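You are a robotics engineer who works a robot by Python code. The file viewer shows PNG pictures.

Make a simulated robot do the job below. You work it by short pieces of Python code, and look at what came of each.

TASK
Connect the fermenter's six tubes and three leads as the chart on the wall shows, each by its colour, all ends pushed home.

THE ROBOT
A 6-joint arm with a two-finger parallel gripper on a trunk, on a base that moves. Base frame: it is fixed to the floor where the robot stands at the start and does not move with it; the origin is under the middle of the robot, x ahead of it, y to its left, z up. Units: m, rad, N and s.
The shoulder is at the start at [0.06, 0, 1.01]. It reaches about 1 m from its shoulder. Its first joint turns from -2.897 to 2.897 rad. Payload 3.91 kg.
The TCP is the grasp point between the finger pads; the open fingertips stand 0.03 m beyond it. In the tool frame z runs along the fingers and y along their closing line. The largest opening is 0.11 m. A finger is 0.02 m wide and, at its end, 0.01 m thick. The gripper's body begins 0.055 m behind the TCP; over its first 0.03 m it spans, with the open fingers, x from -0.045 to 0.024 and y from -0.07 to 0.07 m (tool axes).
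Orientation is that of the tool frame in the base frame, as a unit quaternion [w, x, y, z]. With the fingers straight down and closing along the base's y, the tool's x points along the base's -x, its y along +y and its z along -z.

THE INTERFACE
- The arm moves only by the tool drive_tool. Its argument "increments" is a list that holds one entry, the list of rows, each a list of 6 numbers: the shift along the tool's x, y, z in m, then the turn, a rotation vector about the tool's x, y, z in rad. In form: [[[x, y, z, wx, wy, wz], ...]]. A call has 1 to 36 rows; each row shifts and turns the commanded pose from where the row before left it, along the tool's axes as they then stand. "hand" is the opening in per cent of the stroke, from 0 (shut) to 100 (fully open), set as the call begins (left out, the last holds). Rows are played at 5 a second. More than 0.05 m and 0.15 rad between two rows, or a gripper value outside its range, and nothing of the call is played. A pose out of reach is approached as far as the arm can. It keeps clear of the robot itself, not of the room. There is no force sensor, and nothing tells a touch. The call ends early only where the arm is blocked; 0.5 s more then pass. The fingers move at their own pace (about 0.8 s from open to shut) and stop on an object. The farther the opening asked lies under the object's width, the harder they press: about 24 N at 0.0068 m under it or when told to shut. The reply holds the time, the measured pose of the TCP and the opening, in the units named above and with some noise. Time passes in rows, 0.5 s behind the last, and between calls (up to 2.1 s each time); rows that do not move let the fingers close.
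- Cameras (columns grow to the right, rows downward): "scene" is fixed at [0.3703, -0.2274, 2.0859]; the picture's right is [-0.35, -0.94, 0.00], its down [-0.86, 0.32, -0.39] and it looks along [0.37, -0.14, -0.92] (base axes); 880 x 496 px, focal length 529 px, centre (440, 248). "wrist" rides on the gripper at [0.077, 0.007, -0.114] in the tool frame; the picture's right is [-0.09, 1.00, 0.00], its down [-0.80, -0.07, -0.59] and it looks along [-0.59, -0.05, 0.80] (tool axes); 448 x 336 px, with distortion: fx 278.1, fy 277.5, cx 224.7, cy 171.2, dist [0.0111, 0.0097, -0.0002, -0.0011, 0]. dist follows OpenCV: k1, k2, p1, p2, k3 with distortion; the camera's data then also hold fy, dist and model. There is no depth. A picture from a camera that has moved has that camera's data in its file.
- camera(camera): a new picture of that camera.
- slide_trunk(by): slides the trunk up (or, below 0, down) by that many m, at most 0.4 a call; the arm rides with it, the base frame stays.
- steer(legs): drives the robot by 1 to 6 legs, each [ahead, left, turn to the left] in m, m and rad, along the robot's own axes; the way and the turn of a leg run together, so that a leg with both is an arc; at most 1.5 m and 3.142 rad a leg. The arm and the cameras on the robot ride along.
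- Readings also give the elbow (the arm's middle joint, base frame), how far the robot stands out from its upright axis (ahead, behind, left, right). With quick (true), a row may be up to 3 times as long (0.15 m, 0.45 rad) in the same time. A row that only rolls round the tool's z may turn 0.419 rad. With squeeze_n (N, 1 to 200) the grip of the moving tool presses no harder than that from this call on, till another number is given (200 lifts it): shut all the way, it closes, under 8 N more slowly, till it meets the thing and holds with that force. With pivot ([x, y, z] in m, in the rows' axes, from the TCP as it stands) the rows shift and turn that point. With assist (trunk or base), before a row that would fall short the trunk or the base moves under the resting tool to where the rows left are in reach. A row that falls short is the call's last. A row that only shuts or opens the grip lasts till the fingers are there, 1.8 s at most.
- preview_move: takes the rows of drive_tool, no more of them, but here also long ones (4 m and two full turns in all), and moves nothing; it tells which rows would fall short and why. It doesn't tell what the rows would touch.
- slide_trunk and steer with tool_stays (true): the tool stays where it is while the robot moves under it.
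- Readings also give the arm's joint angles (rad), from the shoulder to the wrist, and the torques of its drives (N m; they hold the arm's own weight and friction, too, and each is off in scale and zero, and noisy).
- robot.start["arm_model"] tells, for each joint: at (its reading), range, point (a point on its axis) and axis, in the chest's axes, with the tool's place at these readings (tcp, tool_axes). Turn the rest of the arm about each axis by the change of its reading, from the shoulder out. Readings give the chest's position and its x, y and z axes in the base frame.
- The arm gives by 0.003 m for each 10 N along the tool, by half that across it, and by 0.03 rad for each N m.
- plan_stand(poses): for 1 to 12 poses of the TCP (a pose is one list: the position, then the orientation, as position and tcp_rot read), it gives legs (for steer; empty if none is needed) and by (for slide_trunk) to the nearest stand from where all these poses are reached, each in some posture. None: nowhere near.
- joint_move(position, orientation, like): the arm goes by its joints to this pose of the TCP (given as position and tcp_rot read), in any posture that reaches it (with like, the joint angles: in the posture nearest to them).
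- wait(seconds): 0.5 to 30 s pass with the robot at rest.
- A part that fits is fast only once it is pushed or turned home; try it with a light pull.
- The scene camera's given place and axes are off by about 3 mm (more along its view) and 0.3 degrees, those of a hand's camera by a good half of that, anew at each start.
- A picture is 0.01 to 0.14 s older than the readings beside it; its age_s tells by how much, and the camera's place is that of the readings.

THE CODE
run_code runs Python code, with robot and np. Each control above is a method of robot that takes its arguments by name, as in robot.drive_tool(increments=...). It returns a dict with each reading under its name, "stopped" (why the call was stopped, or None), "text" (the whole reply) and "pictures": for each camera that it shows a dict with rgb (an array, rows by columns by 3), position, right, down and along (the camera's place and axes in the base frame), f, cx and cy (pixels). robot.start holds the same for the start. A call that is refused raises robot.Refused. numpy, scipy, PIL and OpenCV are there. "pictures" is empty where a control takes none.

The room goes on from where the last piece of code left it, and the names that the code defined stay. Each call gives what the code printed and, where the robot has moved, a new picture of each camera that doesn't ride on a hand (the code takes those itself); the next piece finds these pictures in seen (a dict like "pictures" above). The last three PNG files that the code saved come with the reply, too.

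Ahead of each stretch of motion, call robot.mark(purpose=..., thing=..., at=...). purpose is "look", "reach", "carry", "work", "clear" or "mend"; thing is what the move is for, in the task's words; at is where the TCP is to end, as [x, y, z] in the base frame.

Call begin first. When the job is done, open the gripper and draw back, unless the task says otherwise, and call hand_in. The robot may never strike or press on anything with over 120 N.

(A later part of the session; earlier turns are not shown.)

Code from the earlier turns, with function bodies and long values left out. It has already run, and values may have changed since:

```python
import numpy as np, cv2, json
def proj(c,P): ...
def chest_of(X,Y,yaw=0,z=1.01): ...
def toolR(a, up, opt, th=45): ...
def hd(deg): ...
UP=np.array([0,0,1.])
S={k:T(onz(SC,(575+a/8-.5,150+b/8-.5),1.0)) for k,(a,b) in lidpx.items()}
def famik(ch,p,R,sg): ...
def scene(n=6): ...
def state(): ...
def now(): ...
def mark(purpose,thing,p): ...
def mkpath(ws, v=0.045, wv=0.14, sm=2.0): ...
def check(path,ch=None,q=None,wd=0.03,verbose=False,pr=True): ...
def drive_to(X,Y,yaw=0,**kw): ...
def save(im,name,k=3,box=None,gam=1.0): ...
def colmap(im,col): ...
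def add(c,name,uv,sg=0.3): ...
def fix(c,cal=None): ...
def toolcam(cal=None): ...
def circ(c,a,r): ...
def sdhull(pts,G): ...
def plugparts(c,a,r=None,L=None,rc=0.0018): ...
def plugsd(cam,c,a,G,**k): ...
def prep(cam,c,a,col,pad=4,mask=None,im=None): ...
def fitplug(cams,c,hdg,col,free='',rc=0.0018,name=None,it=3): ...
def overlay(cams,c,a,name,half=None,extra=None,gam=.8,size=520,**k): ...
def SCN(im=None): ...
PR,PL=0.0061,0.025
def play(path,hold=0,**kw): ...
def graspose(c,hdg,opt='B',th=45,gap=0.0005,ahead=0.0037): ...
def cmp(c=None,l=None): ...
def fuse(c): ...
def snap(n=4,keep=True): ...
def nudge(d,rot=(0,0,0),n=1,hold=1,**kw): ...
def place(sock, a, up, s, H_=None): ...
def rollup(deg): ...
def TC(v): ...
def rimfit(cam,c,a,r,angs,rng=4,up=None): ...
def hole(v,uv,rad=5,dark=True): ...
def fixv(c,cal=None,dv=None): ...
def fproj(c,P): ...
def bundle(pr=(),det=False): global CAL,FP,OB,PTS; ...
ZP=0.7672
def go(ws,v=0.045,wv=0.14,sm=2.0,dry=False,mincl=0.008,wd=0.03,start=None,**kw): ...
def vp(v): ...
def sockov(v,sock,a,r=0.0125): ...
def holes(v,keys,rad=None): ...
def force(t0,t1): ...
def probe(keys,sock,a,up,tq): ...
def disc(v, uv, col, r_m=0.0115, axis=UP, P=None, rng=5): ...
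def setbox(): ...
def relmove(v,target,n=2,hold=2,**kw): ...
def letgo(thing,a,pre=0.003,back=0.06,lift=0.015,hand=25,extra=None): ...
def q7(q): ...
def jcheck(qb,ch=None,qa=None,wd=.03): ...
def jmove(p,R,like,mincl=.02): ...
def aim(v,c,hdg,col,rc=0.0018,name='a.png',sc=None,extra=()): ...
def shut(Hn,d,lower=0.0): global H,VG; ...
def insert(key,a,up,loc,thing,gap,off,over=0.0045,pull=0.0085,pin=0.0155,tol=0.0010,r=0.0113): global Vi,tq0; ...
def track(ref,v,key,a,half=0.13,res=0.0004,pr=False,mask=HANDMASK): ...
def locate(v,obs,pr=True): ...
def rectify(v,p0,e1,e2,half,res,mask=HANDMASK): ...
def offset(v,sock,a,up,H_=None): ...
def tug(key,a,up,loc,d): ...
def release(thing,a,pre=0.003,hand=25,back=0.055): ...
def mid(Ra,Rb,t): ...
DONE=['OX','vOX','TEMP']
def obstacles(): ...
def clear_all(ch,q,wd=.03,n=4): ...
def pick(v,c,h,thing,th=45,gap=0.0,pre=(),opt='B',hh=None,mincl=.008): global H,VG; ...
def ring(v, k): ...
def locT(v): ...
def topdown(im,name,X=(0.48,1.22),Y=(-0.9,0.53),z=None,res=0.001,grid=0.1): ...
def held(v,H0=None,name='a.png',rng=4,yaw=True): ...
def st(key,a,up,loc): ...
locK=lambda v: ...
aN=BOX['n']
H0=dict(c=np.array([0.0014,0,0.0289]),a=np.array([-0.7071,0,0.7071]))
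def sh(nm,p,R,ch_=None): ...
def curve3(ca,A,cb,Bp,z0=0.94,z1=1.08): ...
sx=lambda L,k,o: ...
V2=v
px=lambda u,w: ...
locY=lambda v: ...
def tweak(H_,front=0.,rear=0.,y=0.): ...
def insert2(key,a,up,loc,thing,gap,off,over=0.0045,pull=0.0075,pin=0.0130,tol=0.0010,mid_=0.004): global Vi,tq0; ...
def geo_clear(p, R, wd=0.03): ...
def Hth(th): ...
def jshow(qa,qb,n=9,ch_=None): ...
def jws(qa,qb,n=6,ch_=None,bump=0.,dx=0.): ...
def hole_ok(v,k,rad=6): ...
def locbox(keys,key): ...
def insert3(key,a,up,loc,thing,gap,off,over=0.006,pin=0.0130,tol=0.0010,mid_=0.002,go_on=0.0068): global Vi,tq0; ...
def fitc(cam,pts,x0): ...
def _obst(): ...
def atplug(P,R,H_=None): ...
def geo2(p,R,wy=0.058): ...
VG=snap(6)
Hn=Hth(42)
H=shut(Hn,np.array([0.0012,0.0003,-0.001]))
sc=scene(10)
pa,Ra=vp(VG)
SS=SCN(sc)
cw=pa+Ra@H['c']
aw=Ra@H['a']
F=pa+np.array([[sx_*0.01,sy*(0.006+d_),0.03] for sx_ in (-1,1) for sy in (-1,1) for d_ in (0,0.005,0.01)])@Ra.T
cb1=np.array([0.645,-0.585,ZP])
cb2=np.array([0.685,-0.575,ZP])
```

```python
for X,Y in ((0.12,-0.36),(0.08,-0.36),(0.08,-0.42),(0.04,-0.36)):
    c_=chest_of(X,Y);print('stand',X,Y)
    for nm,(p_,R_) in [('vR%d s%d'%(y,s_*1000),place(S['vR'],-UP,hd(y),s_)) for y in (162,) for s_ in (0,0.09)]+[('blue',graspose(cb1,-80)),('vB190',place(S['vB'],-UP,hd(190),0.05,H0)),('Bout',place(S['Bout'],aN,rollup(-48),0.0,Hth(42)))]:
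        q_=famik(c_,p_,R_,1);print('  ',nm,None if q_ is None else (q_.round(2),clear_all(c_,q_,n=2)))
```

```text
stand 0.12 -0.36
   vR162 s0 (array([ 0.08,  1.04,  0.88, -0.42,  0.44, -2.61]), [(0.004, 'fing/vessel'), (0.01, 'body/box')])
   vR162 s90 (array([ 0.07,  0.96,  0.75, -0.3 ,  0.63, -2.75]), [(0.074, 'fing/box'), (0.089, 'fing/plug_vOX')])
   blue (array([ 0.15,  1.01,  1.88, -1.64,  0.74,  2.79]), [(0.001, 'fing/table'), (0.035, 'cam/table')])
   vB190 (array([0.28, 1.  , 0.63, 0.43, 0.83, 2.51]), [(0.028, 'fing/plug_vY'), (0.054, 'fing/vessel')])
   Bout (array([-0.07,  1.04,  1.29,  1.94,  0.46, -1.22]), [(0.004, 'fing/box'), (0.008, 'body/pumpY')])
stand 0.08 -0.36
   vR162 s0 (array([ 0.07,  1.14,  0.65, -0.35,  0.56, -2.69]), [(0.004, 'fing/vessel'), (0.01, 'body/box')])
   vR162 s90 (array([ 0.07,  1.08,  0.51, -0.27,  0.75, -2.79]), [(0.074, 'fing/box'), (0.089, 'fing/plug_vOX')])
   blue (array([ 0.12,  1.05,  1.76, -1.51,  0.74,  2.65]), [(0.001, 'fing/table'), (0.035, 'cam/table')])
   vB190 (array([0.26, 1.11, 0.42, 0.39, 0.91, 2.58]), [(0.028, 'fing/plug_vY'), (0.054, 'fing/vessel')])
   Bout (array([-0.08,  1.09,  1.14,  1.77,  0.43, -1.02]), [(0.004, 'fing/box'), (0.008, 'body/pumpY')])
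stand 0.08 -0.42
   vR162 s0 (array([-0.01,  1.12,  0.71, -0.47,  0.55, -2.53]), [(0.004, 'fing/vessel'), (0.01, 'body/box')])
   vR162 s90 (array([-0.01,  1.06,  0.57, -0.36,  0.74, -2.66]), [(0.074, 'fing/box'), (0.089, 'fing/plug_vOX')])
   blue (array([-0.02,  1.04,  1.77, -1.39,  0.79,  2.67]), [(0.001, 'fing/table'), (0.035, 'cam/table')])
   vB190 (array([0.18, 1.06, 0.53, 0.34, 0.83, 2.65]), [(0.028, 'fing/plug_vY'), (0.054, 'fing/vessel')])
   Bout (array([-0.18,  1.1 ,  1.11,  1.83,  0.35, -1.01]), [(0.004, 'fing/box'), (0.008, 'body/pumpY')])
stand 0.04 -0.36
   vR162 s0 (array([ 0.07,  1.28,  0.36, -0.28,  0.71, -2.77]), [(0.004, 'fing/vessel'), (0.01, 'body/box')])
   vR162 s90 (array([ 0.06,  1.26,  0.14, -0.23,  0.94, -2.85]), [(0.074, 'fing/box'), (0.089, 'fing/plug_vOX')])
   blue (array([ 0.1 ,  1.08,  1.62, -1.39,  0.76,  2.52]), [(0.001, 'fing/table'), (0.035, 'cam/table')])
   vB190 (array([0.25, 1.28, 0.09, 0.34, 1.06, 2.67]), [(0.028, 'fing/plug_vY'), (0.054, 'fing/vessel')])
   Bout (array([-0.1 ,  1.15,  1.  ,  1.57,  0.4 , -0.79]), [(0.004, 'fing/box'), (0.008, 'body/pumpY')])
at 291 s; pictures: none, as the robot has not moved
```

```python
ch,q=state();pa,Ra=now();a=-UP;up=hd(164)
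R1=toolR(hd(135),UP,'B',15);p1=np.array([0.825,0.0,1.055])
ws1=[(pa+np.array([0.004,0.015,0.06]),Ra,0.035),(np.array([0.755,0.02,0.95]),toolR(hd(118),UP,'B',33)),(p1,R1)]
path=go(ws1,dry=True,wd=.013);q1=check(path,pr=False)[1][-1]
c_=chest_of(0.11,-0.36);p2=p1+(c_[0]-ch[0])*[1,1,0]
pv,Rv_=place(S['vR']-up*0.0,a,up,0.042)
ws2=[(np.array([0.77,-0.40,1.06]),mid(R1,Rv_,.45)),(np.array([0.90,-0.51,1.075]),mid(R1,Rv_,.9)),(pv+UP*.022+up*.012,Rv_),(pv,Rv_,0.02)]
ok,qs,cl=check(mkpath([(p2,R1)]+ws2),c_,q1,wd=.013);print(qs[::3].round(2))
```

```text
rows 10 ok True minJ6 1.14 dq [0.02 0.07 0.09 0.1  0.07 0.08] clear (0.004, 'body/fY', 0) with fingers (0.004, 'body/fY', 0) end [-0.25  0.69  1.04  0.23  1.55 -2.12]
rows 13 ok True minJ6 0.55 dq [0.05 0.09 0.11 0.09 0.13 0.09] clear (0.048, 'body/box', 12) with fingers (0.041, 'fing/box', 6) end [ 0.08  1.02  0.77 -0.29  0.55 -2.78]
[[-0.25  0.69  1.04  0.23  1.55 -2.12]
 [-0.17  0.65  1.11  0.04  1.35 -2.31]
 [-0.03  0.66  1.16 -0.15  0.98 -2.55]
 [ 0.07  0.8   1.02 -0.26  0.63 -2.73]
 [ 0.08  1.01  0.78 -0.28  0.55 -2.78]]
at 291 s; pictures: none, as the robot has not moved
```

```python
mark('carry','red tube',place(S['vR'],a,up,0.02)[0])
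go(ws1,wd=.013,mincl=.003);drive_to(0.11,-0.36)
sc=scene(4);save(sc,'c.png',k=4,box=(370,150,720,420),gam=.8)
```

```text
rows 10 ok True minJ6 1.14 dq [0.02 0.07 0.09 0.1  0.07 0.08] clear (0.004, 'body/fY', 0) with fingers (0.004, 'body/fY', 0) end [-0.25  0.69  1.04  0.23  1.55 -2.12]
t 293.4 stop None tcp [0.8219 0.0012 1.0526] w 0.0119 q [-0.255  0.684  1.052  0.229  1.538 -2.124] chest [ 0.226  -0.1229  1.0093]
  err mm [-2.5  0.1 -2.4] mrad [ 1.8 -1.5  2.3]
t 295.8 stop None tcp [ 0.7077 -0.235   1.051 ] w 0.0119 q [-0.255  0.686  1.052  0.229  1.538 -2.124] chest [ 0.1116 -0.3601  1.0089]
at 296 s; pictures: scene, c.png
```

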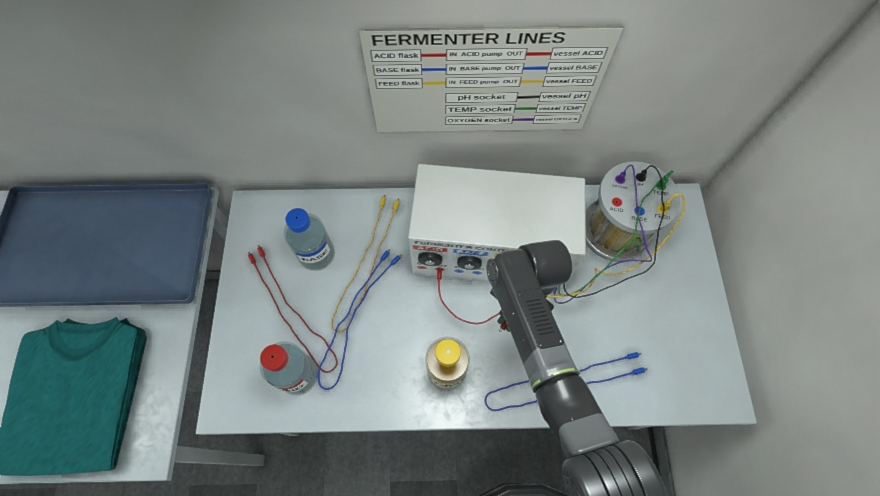

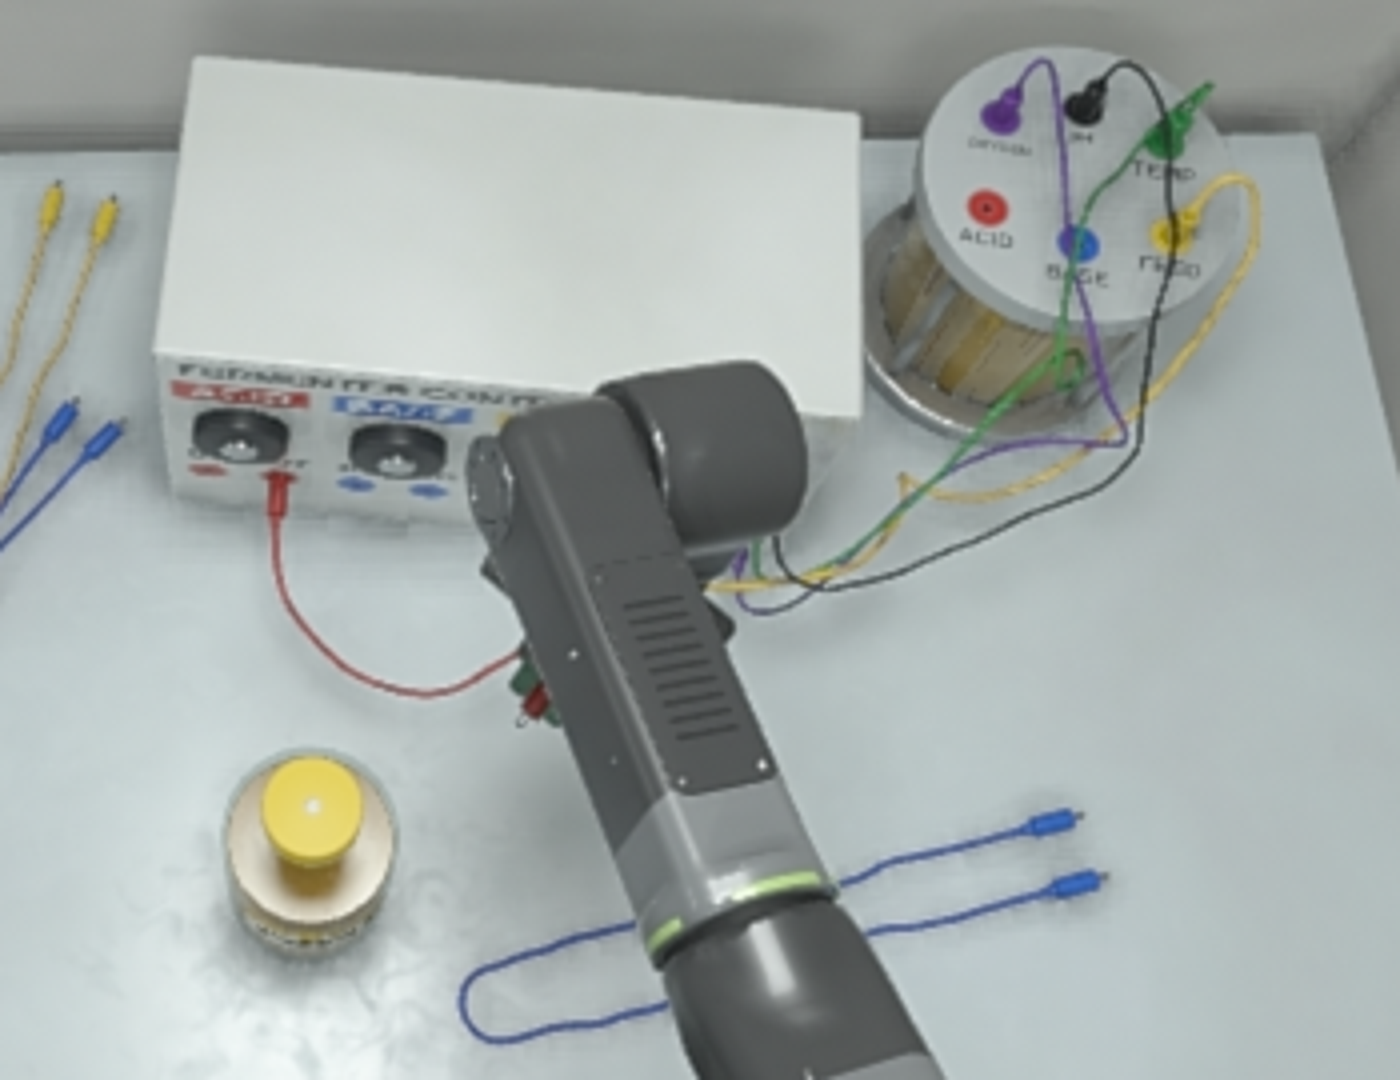

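```python
v=snap(3);save(v['rgb'],'c.png',k=2,gam=.8)
go(ws2,hold=2,wd=.013)
v=snap(6);save(v['rgb'],'b.png',k=3,gam=.8)
```

```text
rows 13 ok True minJ6 0.55 dq [0.05 0.09 0.11 0.09 0.13 0.09] clear (0.048, 'body/box', 12) with fingers (0.041, 'fing/box', 6) end [ 0.09  1.01  0.78 -0.28  0.55 -2.78]
t 299.4 stop None tcp [ 0.992  -0.5203  1.0325] w 0.0119 q [ 0.086  1.009  0.784 -0.284  0.543 -2.775] chest [ 0.1117 -0.3609  1.0098]
  err mm [-0.7 -1.  -1.1] mrad [2.  0.5 0.5]
at 299 s; pictures: scene, c.png, b.png
```

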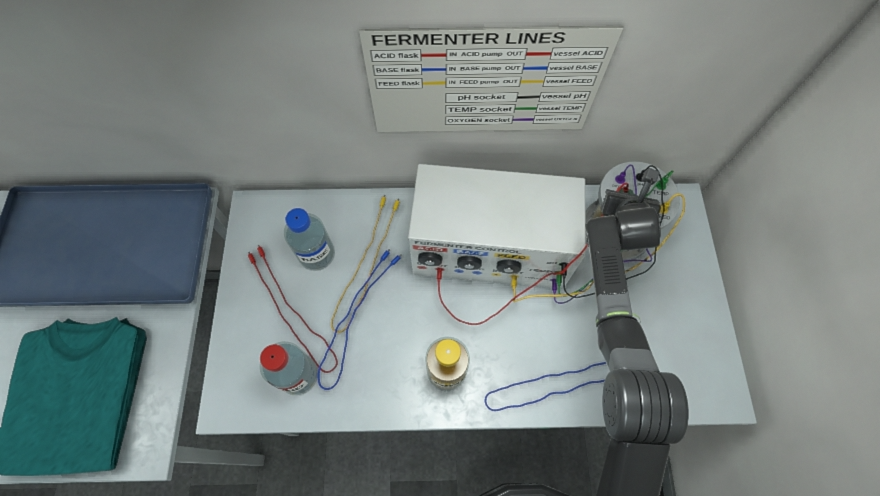

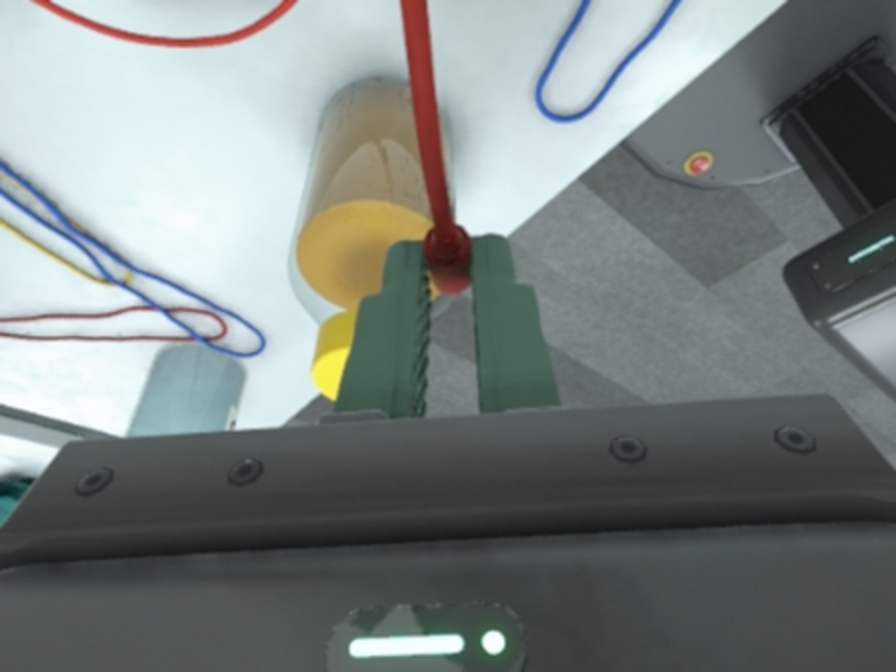

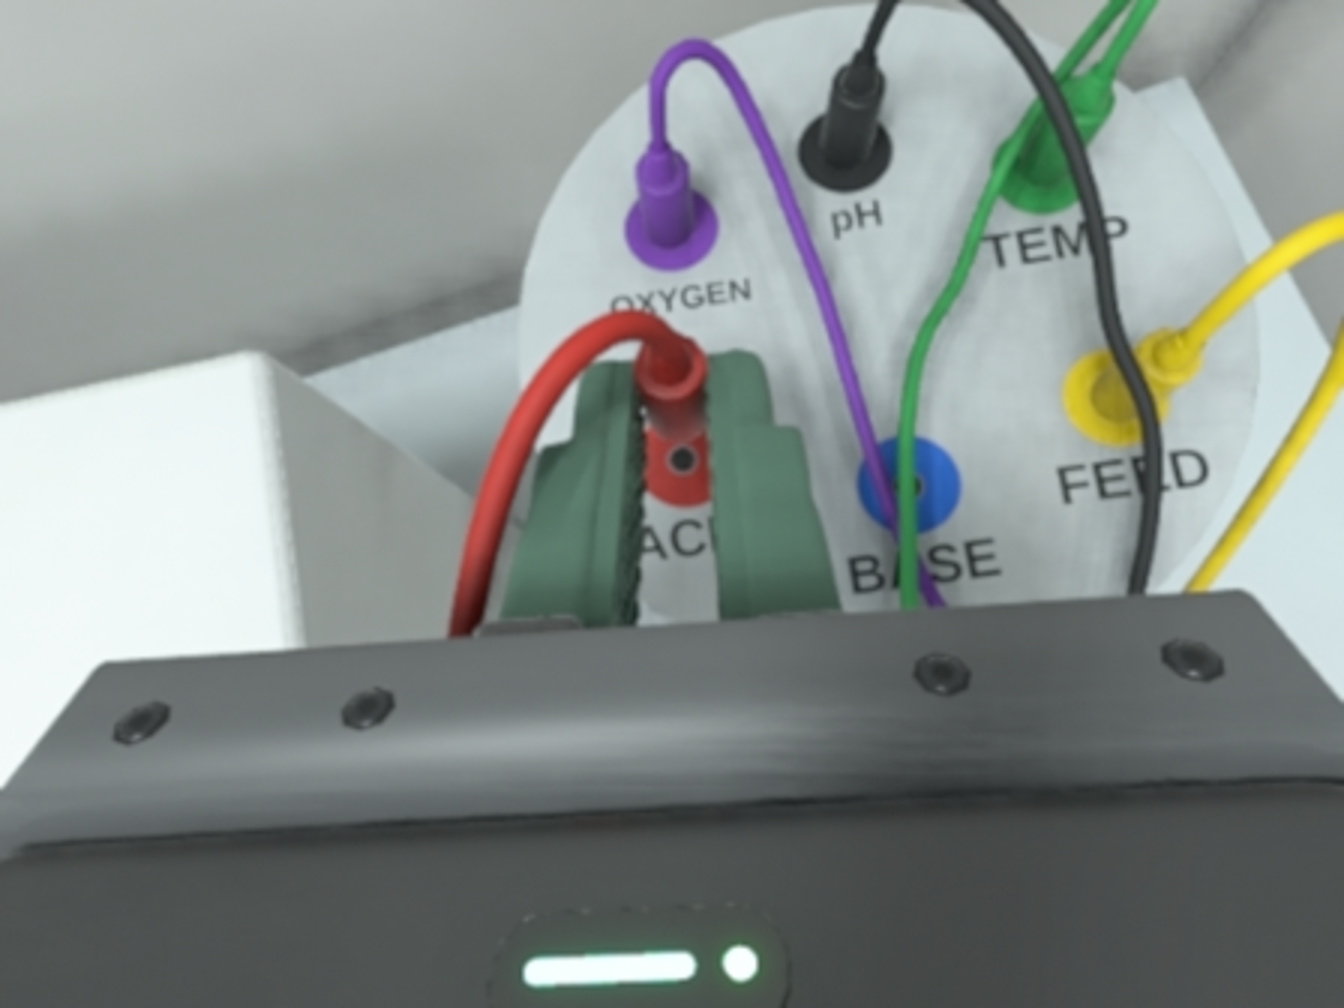

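```python
VR=v
def discs(v,keys,axis=UP,r=.0122,rng=4):
    cm={'vOX':'P','vpH':'K','vTEMP':'G','vR':'R','vB':'B','vY':'Y','OX':'P','TEMP':'G','pH':'K'}
    return [(k,disc(v,proj(fixv(v),S[k]),cm.get(k,k[0] if k[0]!='f' else k[1]),P=S[k],axis=axis,r_m=r,rng=rng)) for k in keys]
ob=[hole_ok(v,'vR',6)]*2+discs(v,['vOX','vpH','vB','vY']);locate(v,ob);print([(k,(proj(fixv(v),S[k])-u).round(2)) for k,u in ob]);gap,off=offset(v,S['vR'],a,up)
overlay([TC(VG),TC(v)],H['c'],H['a'],'a.png',half=30,size=540,gam=.6,extra=sockov(v,S['vR'],a,.0122))
```

```text
locate [-0.1  0.2  0.5 -0.4 -0.3 -0. ] n 6 rms px 0.11
[('vR', array([ 0.02, -0.09])), ('vR', array([ 0.02, -0.09])), ('vOX', array([-0.04,  0.17])), ('vpH', array([ 0.02, -0.16])), ('vB', array([-0.02,  0.26])), ('vY', array([-0.  , -0.05]))]
gap 41.4 mm | pin tip off: up 1.21 left 1.00 mm | tilt up 0.0 left -0.1 deg
at 299 s; pictures: a.png
```

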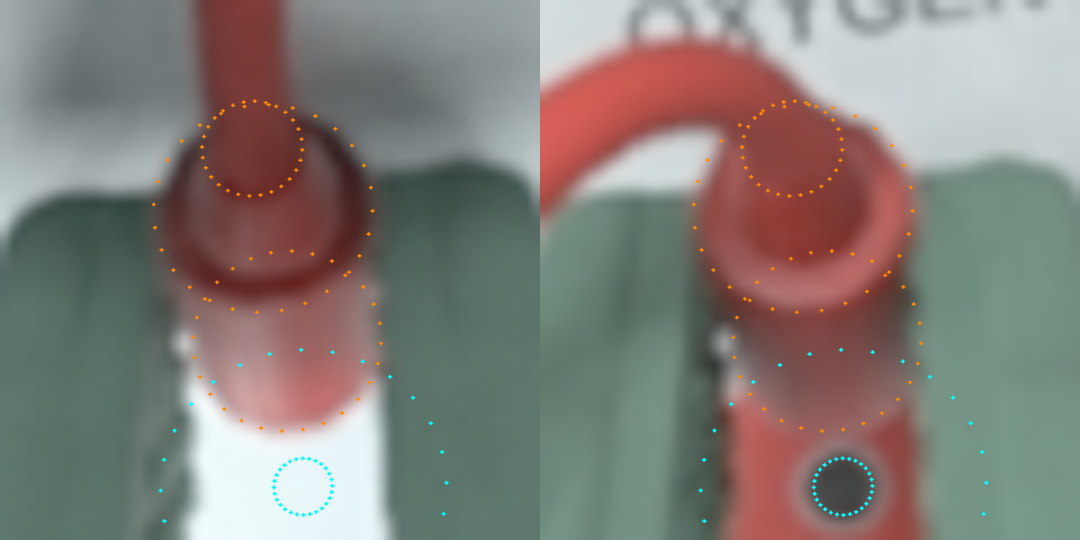

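```python
H=tweak(H,0,0.0004);gap,off=offset(v,S['vR'],a,up)
loc=lambda v:discs(v,['vOX','vpH','vB','vY'],rng=5)+track(VR,v,'vR',-UP)
gap,off=insert3('vR',a,up,loc,'red tube',gap,off,over=0.011,mid_=0.0,go_on=0.0075)
```

```text
gap 41.4 mm | pin tip off: up 1.02 left 1.00 mm | tilt up -0.9 left -0.1 deg
t 300.5 stop None tcp [ 0.9934 -0.5198  1.0041] w 0.0119 q [ 0.086  1.038  0.808 -0.314  0.49  -2.74 ] chest [ 0.1117 -0.3609  1.0098]
gap 14.3 mm | pin tip off: up -0.78 left -0.61 mm | tilt up -0.8 left -0.0 deg
t 301.4 stop None tcp [ 0.9919 -0.5196  0.998 ] w 0.0122 q [ 0.087  1.045  0.826 -0.326  0.459 -2.724] chest [ 0.1108 -0.361   1.0114]
gap 7.0 mm | pin tip off: up 0.28 left -0.34 mm | tilt up -1.3 left -0.2 deg
   force [ 3.5 -2.2 -8.9] along 8.9
t 302.3 stop None tcp [ 0.9919 -0.5202  0.9903] w 0.0122 q [ 0.087  1.052  0.843 -0.36   0.426 -2.691] chest [ 0.1102 -0.3615  1.0103]
gap 1.8 mm | pin tip off: up 0.11 left -0.37 mm | tilt up -2.1 left -0.2 deg
   force [  0.5   0.2 -17.1] along 17.1
commanded gap -11.0
at 302 s; pictures: scene, b.png
```

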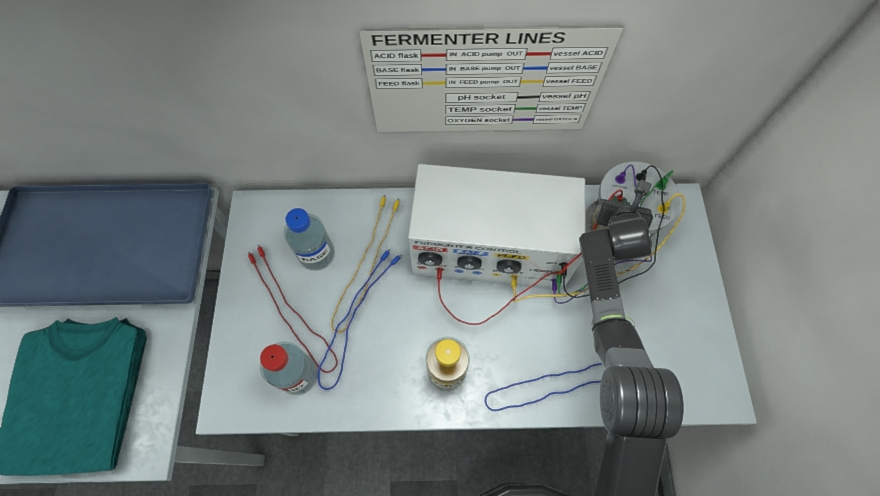

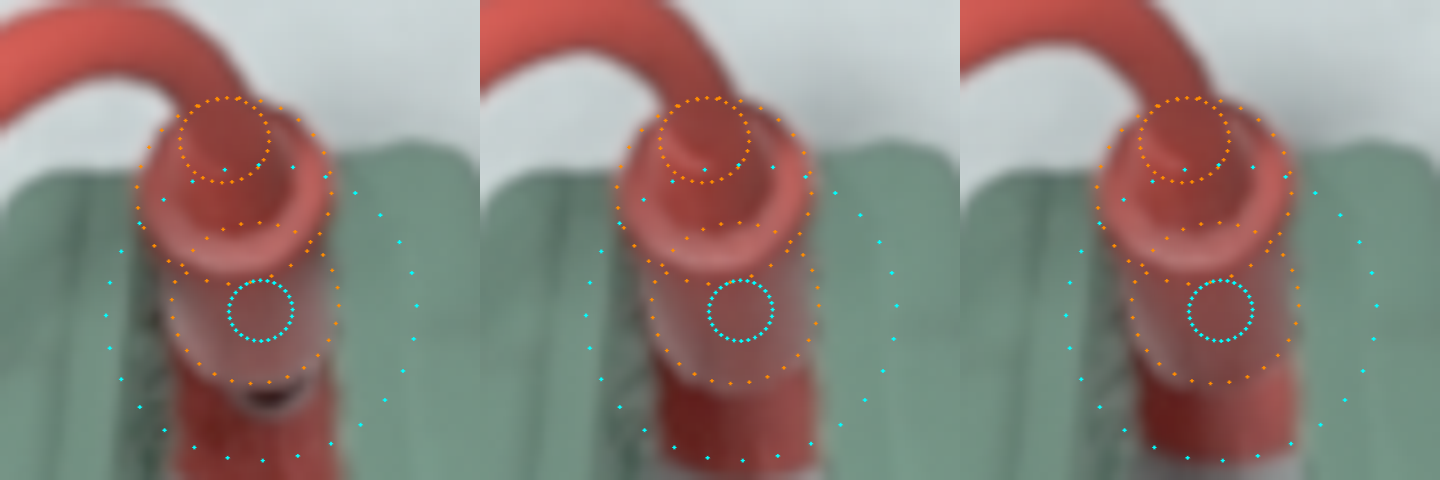

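```python
g1=tug('vR',a,up,loc,0.004)
if abs(g1-gap)<0.0008: g2=tug('vR',a,up,loc,-(0.015+g1+0.004))
```

```text
t 303.0 stop None tcp [ 0.9915 -0.5202  0.9899] w 0.0122 q [ 0.087  1.051  0.855 -0.377  0.407 -2.674] chest [ 0.11   -0.3614  1.0102]
gap 1.8 mm | pin tip off: up 0.06 left -0.40 mm | tilt up -2.7 left -0.2 deg
   force [ -2.6   1.1 -21.8] along 21.8
t 303.9 stop None tcp [ 0.9935 -0.52    0.9913] w 0.0122 q [ 0.086  1.049  0.817 -0.316  0.482 -2.735] chest [ 0.1123 -0.3612  1.0101]
gap 1.9 mm | pin tip off: up 0.29 left -0.39 mm | tilt up -0.2 left 0.1 deg
   force [ 3.8 -1.5  5.9] along -5.9
at 304 s; pictures: scene
```

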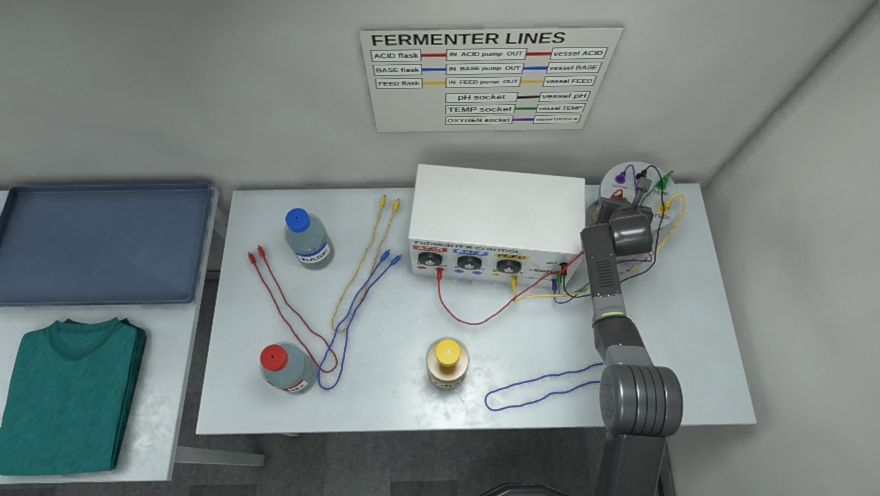

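```python
DONE.append('vR');scB=sc
letgo('red tube',-UP,pre=0.0035,back=0.065,lift=0.04);OB=obstacles()
v=snap(8);save(v['rgb'],'b.png',k=3,gam=.8);VB=v
def trace(v,col,rows,x0,x1,thr=.25):
    m=colmap(v['rgb'],col);out=[]
    for r_ in rows:
        s=m[r_,x0:x1];i=s.argmax()
        if s[i]>thr:
            lo,hi=max(i-5,0),i+6;w=np.maximum(s[lo:hi]-s[i]*.4,0);out.append((x0+lo+(w*np.arange(len(w))).sum()/w.sum(),r_))
    return np.array(out)
for col,b1,b2 in (('G',(285,340),(80,160)),('P',(250,325),(40,110))):
    A=trace(VR,col,range(90,200,10),*b1);Bq=trace(V2,col,range(70,214,3),*b2);print(col);curve3(fixv(VR),A,fixv(V2),Bq)
print(S['vB'])
```

```text
t 304.9 stop None tcp [ 0.9942 -0.5207  0.9948] w 0.027 q [ 0.087  1.049  0.824 -0.325  0.459 -2.723] chest [ 0.1118 -0.3611  1.0104]
rows 6 ok True minJ6 0.46 dq [0.   0.05 0.04 0.   0.02 0.  ] clear (0.018, 'body/box', 0) with fingers (0.013, 'fing/vessel', 0) end [ 0.07  0.86  0.96 -0.31  0.52 -2.73]
t 306.4 stop None tcp [ 0.9476 -0.5036  1.0759] w 0.027 q [ 0.068  0.857  0.956 -0.318  0.522 -2.726] chest [ 0.1127 -0.3612  1.0099]
  err mm [0.1 3.1 0. ] mrad [ 0.5 -0.9  1.1]
G
[ 1.0376 -0.6099  0.962 ] 0.11
[ 1.0312 -0.6028  0.9625] 0.18
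[ 1.0248 -0.5951  0.9635] 0.18
[ 1.0178 -0.5891  0.965 ] 0.21
[ 1.011  -0.5848  0.965 ] 0.25
[ 1.0039 -0.581   0.9655] 0.23
[ 0.9969 -0.5777  0.966 ] 0.16
[ 0.9898 -0.5753  0.9655] 0.02
[ 0.9829 -0.5729  0.965 ] 0.12
[ 0.976  -0.5703  0.965 ] 0.03
[ 0.9694 -0.5672  0.9645] 0.04
P
[ 1.0435 -0.5704  0.9785] 0.22
[ 1.0361 -0.5707  0.9765] 0.16
[ 1.0289 -0.5706  0.9745] 0.11
[ 1.0218 -0.5704  0.972 ] 0.27
[ 1.0144 -0.5702  0.97  ] 0.24
[ 1.007  -0.5699  0.9685] 0.26
[ 0.9994 -0.5701  0.9665] 0.03
[ 0.9921 -0.5695  0.9645] 0.19
[ 0.9846 -0.5685  0.964 ] 0.21
[ 0.9681 -0.5715  0.9635] 0.16
[ 0.9897 -0.577   0.9596]
at 306 s; pictures: scene, b.png
```

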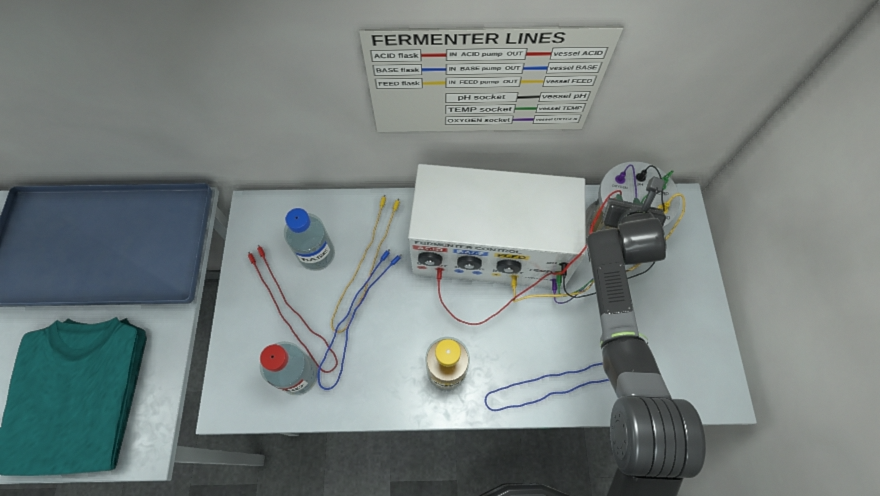

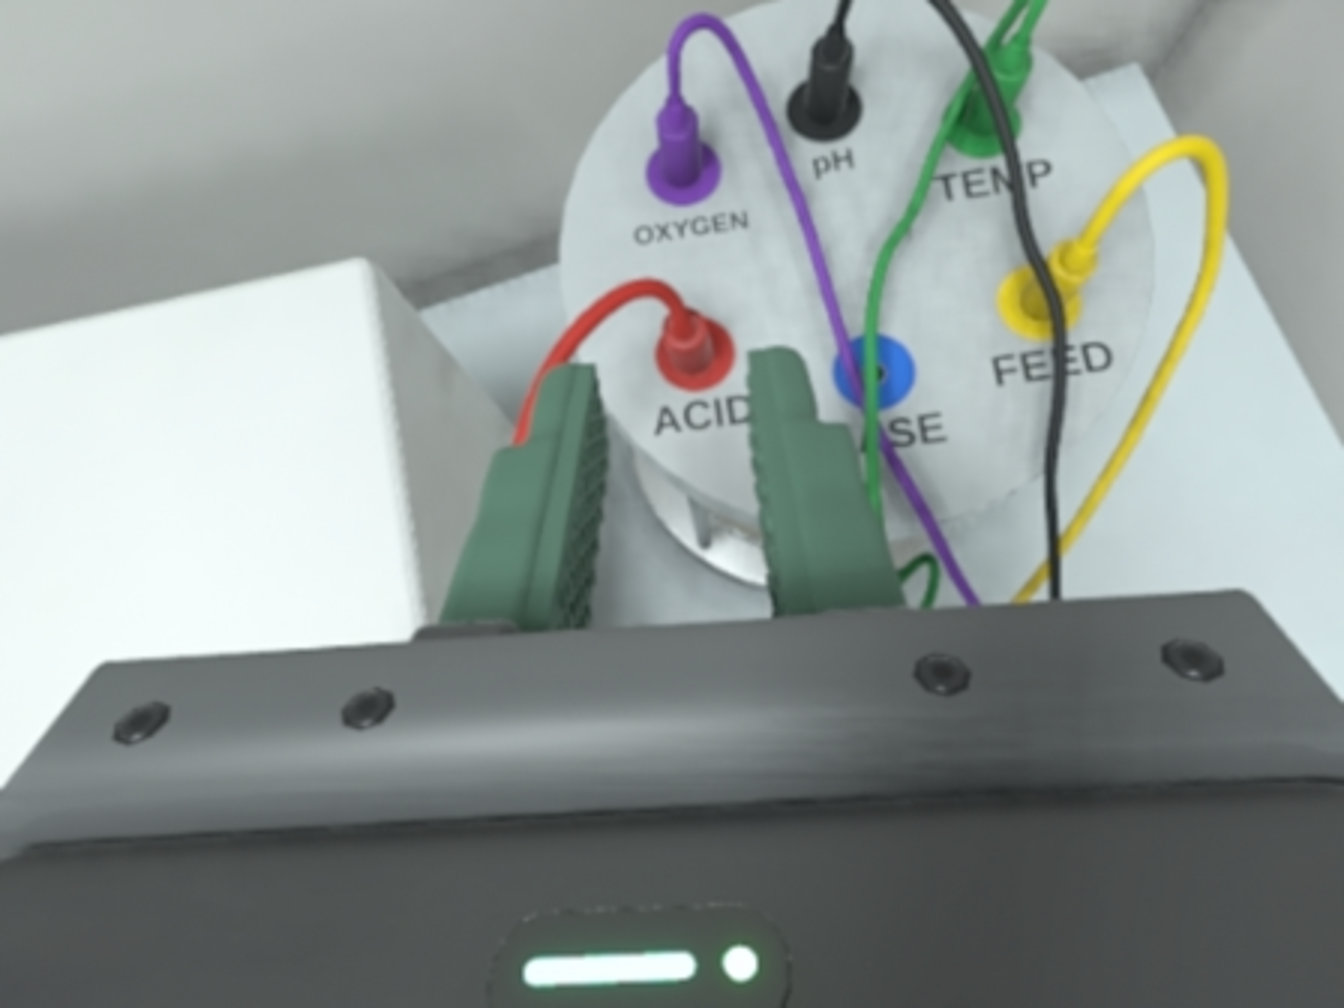

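```python
locate(VB,discs(VB,['vOX','vpH','vB','vY','vR']))
pa,Ra=vp(VB);Rk=toolR(-UP,hd(168),'B',45)
def corner(P): return np.array(P,float)-Rk@np.array([-0.01,0,0.03]),Rk
zl=S['vB'][2]
mark('work','leads across the BASE port',corner([0.977,-0.531,zl])[0])
ws=[corner([0.975,-0.566,zl+0.03]),corner([0.977,-0.568,zl-0.0003])+(0.015,)]
go(ws,start=vp(VB),hold=1,mincl=.005)
v=snap(4);locate(v,discs(v,['vOX','vpH','vY'],rng=5));p_,R_=vp(v);print(p_+R_@np.array([-0.01,0,0.03]));save(v['rgb'],'b.png',k=3,gam=.8)
```

```text
locate [-0.3 -0.2  1.  -2.1  0.8  1.3] n 5 rms px 0.16
rows 6 ok False minJ6 0.49 dq [0.04 0.05 0.05 0.1  0.02 0.13] clear (0.063, 'body/box', 4) with fingers (0.0, 'fing/vessel', 5) end [ 0.17  1.01  0.86 -0.07  0.49 -3.05]
Traceback (most recent call last):
  File "code177", line 7, in <module>
    go(ws,start=vp(VB),hold=1,mincl=.005)
    ~~^^^^^^^^^^^^^^^^^^^^^^^^^^^^^^^^^^^
  File "code24", line 6, in go
    assert ok and cl>=mincl,'path not clear'
           ^^^^^^^^^^^^^^^^
AssertionError: path not clear
at 306 s; pictures: none, as the robot has not moved
```

```python
Rk=toolR(-UP,hd(160),'B',45)
ws=[corner([0.975,-0.566,zl+0.03]),corner([0.977,-0.568,zl-0.0003])+(0.015,)]
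go(ws+[corner([0.979,-0.532,zl-0.0003])+(0.015,)],start=vp(VB),dry=True)
go(ws,start=vp(VB),hold=1,mincl=.005)
v=snap(4);locate(v,discs(v,['vOX','vpH','vY'],rng=5));p_,R_=vp(v);print(p_+R_@np.array([-0.01,0,0.03]));save(v['rgb'],'b.png',k=3,gam=.8)
```

```text
rows 9 ok True minJ6 0.48 dq [0.03 0.05 0.04 0.03 0.02 0.04] clear (0.019, 'body/box', 8) with fingers (0.0, 'fing/vessel', 6) end [ 0.09  1.    0.93 -0.41  0.48 -2.58]
rows 6 ok True minJ6 0.48 dq [0.03 0.05 0.04 0.01 0.02 0.01] clear (0.055, 'body/box', 4) with fingers (0.0, 'fing/vessel', 5) end [ 0.14  1.02  0.89 -0.33  0.48 -2.7 ]
t 307.9 stop None tcp [ 0.9644 -0.5634  0.9892] w 0.0271 q [ 0.141  1.018  0.883 -0.326  0.487 -2.7  ] chest [ 0.1126 -0.3614  1.01  ]
  err mm [-0.7 -0.8  1.2] mrad [-1.9 -0.4 -0.7]
locate [ 0.4 -0.1  0.4 -1.9 -1.1  0.8] n 3 rms px 0.75
[ 0.9767 -0.569   0.9611]
at 308 s; pictures: scene, b.png
```

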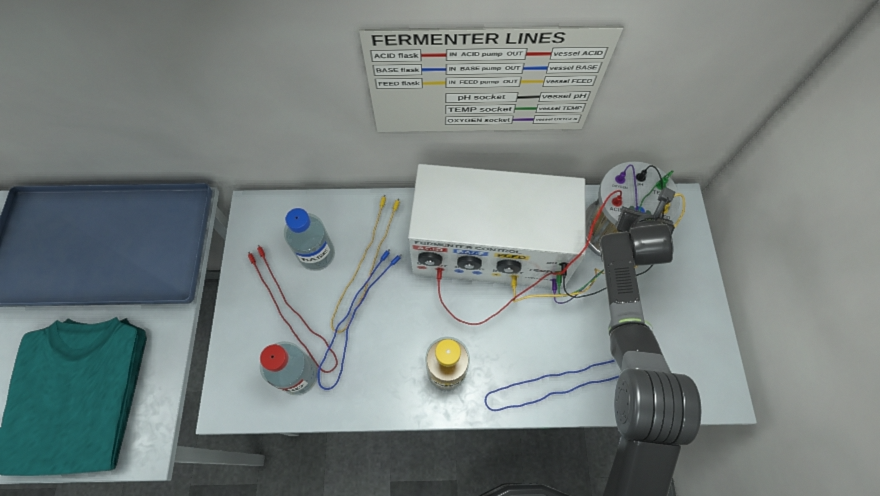

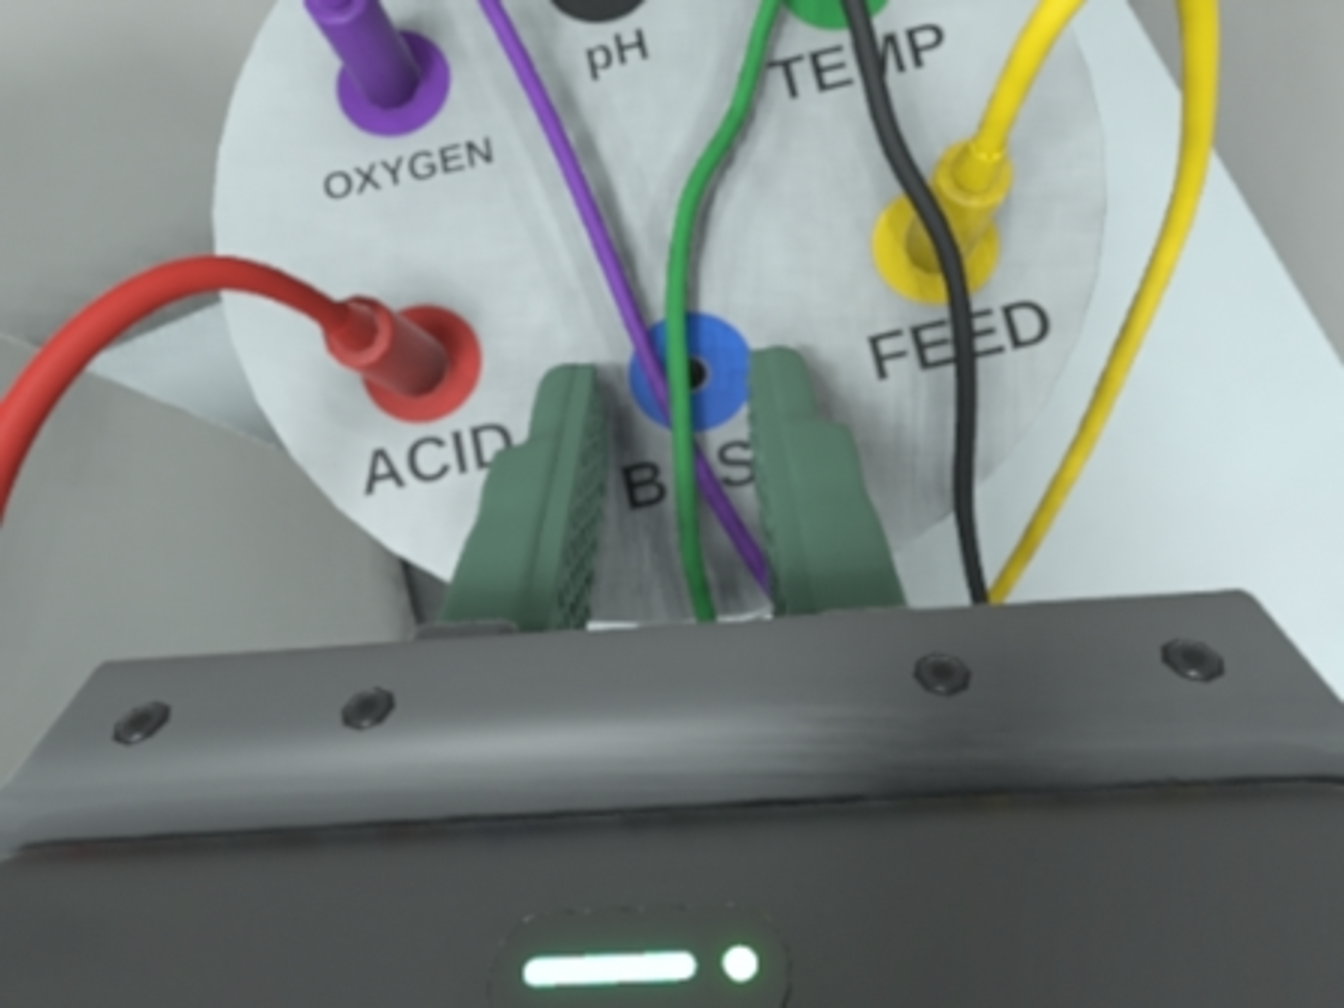

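```python
ws=[corner([0.977,-0.566,zl-0.0012])+(0.01,),corner([0.979,-0.531,zl-0.0012])+(0.012,)]
go(ws,start=vp(v),hold=1,mincl=.005)
v=snap(3);save(v['rgb'],'a.png',k=2,gam=.8)
pe=corner([0.945,-0.535,zl+0.085]);mark('clear','leads across the BASE port',pe[0])
go([corner([0.976,-0.536,zl+0.02])+(0.02,),pe],hold=1,mincl=.005)
v=snap(4);save(v['rgb'],'b.png',k=3,gam=.8)
```

```text
rows 6 ok True minJ6 0.47 dq [0.01 0.   0.01 0.02 0.01 0.03] clear (0.018, 'body/box', 5) with fingers (-0.001, 'fing/vessel', 2) end [ 0.09  1.01  0.93 -0.42  0.47 -2.58]
t 309.4 stop None tcp [ 0.9674 -0.5258  0.9882] w 0.0265 q [ 0.089  1.011  0.922 -0.429  0.471 -2.566] chest [ 0.1109 -0.362   1.0083]
  err mm [ 1.1 -0.4  1.7] mrad [-4.7 -8.3 -2.4]
rows 5 ok True minJ6 0.47 dq [0.   0.06 0.02 0.03 0.04 0.04] clear (0.021, 'body/box', 0) with fingers (0.006, 'fing/vessel', 0) end [ 0.1   0.85  0.96 -0.33  0.59 -2.68]
t 311.2 stop None tcp [ 0.9338 -0.5309  1.0697] w 0.0272 q [ 0.099  0.859  0.942 -0.314  0.609 -2.693] chest [ 0.1117 -0.3619  1.0088]
  err mm [ 1.5 -1.3 -3.6] mrad [ 6.4 13.5 -3.4]
at 311 s; pictures: scene, a.png, b.png
```

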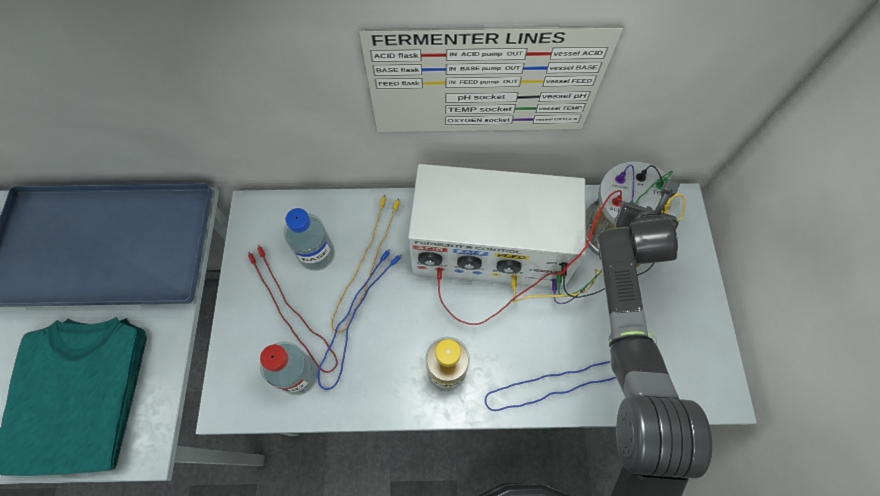

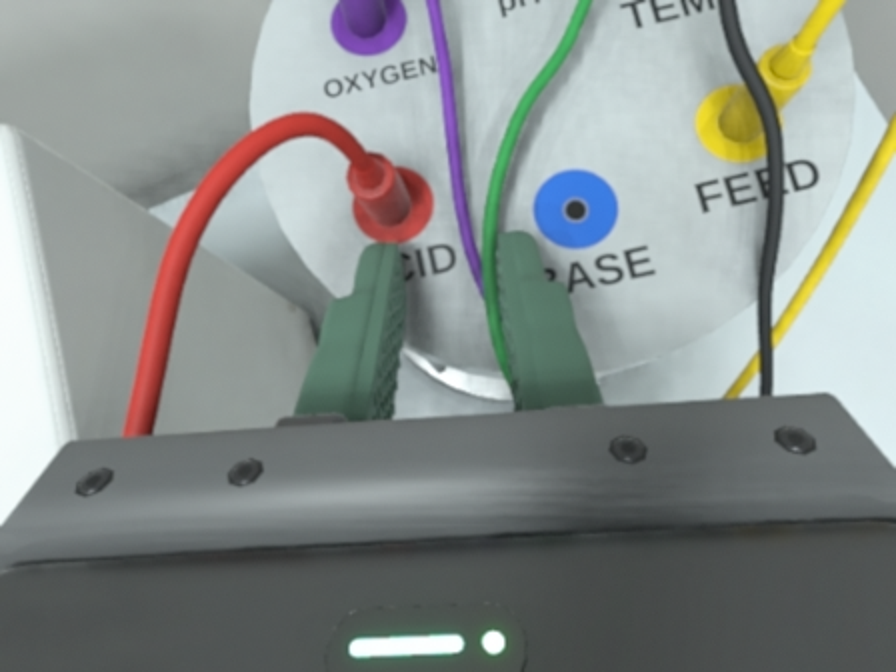

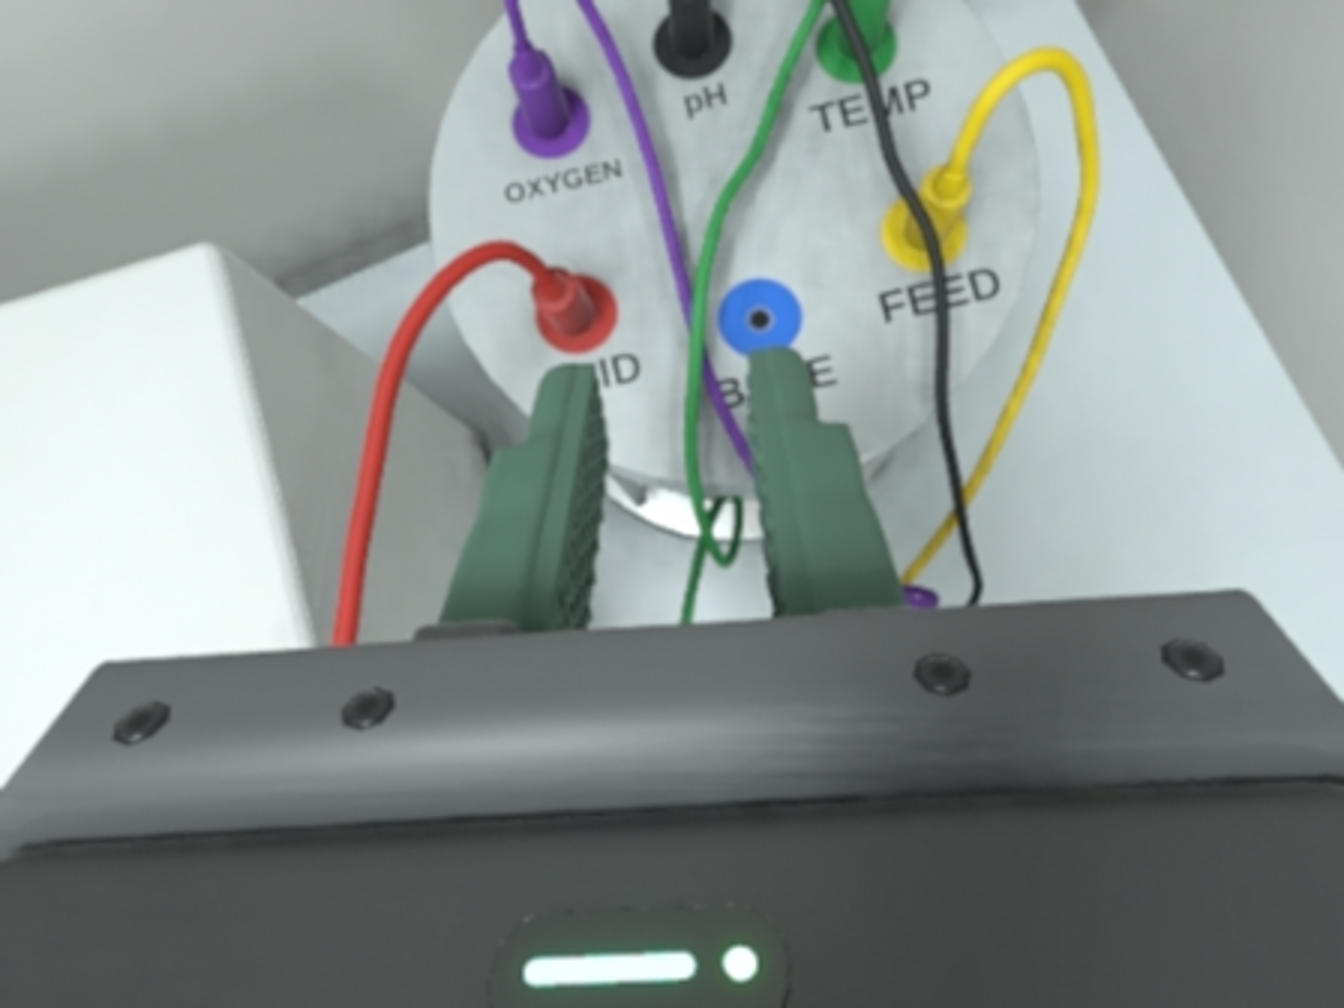

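```python
SS=SCN(scB);cb1,hb1=fitplug([SS],cb1,-80,'B',rc=.0025,name='a.png');cb2,hb2=fitplug([SS],cb2,-80,'B',rc=.0025,name='c.png')
ch,q=state();pg,Rg=graspose(cb1,hb1,gap=0);ph=pg-0.05*Rg[:,2]+UP*0.025
qh=famik(ch,ph,Rg,1);print(qh,famik(ch,pg,Rg,1));jshow(q,qh,9)
pvia=ph+UP*.10+np.array([0.02,0,0]);Rvia=toolR(hd(hb1),UP,'B',25);qv=famik(ch,pvia,Rvia,1);print(qv);jshow(q,qv,9)
```

```text
plug [ 0.6458 -0.5841  0.7672] hdg -76.6 r,L [0.0065 0.025 ] pitch 0.0 rms 0.081
plug [ 0.6838 -0.5752  0.7672] hdg -77.4 r,L [0.0065 0.025 ] pitch 0.0 rms 0.083
[ 0.058   0.857   1.9362 -1.4933  0.7489  2.6416] [ 0.1666  1.0105  1.8808 -1.7068  0.7197  2.7891]
0.0 plug [ 0.955 -0.54   1.048] hdg 146 pitch -87 cam [ 0.91 -0.53  1.2 ] [(0.068, 'fing/plug_vR'), (0.081, 'fing/vessel')]
0.12 plug [ 0.918 -0.549  1.001] hdg 77 pitch -72 cam [ 0.87 -0.56  1.15] [(0.052, 'fing/vessel'), (0.067, 'body/box')]
0.25 plug [ 0.878 -0.557  0.961] hdg 52 pitch -60 cam [ 0.81 -0.57  1.11] [(0.05, 'fing/vessel'), (0.055, 'body/box')]
0.38 plug [ 0.837 -0.563  0.927] hdg 28 pitch -48 cam [ 0.74 -0.56  1.06] [(0.061, 'body/box'), (0.078, 'wrist/box')]
0.5 plug [ 0.795 -0.566  0.899] hdg 4 pitch -37 cam [ 0.69 -0.53  1.02] [(0.081, 'body/box'), (0.084, 'wrist/box')]
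0.62 plug [ 0.755 -0.566  0.876] hdg -18 pitch -25 cam [ 0.65 -0.49  0.97] [(0.094, 'body/plug_pH'), (0.099, 'fing/table')]
0.75 plug [ 0.715 -0.563  0.856] hdg -38 pitch -13 cam [ 0.62 -0.45  0.93] [(0.08, 'fing/table'), (0.102, 'body/plug_pH')]
0.88 plug [ 0.676 -0.558  0.84 ] hdg -57 pitch -3 cam [ 0.61 -0.42  0.9 ] [(0.067, 'fing/table'), (0.11, 'body/table')]
1.0 plug [ 0.638 -0.55   0.827] hdg -77 pitch 2 cam [ 0.61 -0.4   0.88] [(0.061, 'fing/table'), (0.095, 'cam/table')]
[ 0.0716  0.6194  1.6907 -0.6051  0.7905  1.695 ]
0.0 plug [ 0.955 -0.54   1.048] hdg 146 pitch -87 cam [ 0.91 -0.53  1.2 ] [(0.068, 'fing/plug_vR'), (0.081, 'fing/vessel')]
0.12 plug [ 0.923 -0.54   1.026] hdg 76 pitch -70 cam [ 0.87 -0.56  1.18] [(0.072, 'fing/vessel'), (0.076, 'fing/plug_vR')]
0.25 plug [ 0.889 -0.541  1.005] hdg 58 pitch -54 cam [ 0.81 -0.57  1.15] [(0.073, 'fing/vessel'), (0.075, 'body/box')]
0.38 plug [ 0.853 -0.541  0.986] hdg 39 pitch -42 cam [ 0.75 -0.57  1.11] [(0.073, 'body/box'), (0.084, 'fing/vessel')]
0.5 plug [ 0.815 -0.541  0.969] hdg 18 pitch -32 cam [ 0.7  -0.54  1.08] [(0.079, 'body/box'), (0.102, 'fing/box')]
0.62 plug [ 0.776 -0.541  0.954] hdg -4 pitch -25 cam [ 0.66 -0.5   1.06] [(0.094, 'body/box'), (0.113, 'body/plug_pH')]
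0.75 plug [ 0.737 -0.541  0.941] hdg -28 pitch -21 cam [ 0.64 -0.46  1.04] [(0.108, 'body/box'), (0.123, 'body/plug_pH')]
0.88 plug [ 0.696 -0.541  0.93 ] hdg -52 pitch -19 cam [ 0.63 -0.43  1.03] [(0.134, 'body/box'), (0.143, 'body/plug_pH')]
1.0 plug [ 0.656 -0.541  0.921] hdg -77 pitch -18 cam [ 0.63 -0.41  1.02] [(0.158, 'fing/table'), (0.16, 'body/plug_pH')]
at 311 s; pictures: a.png, c.png
```

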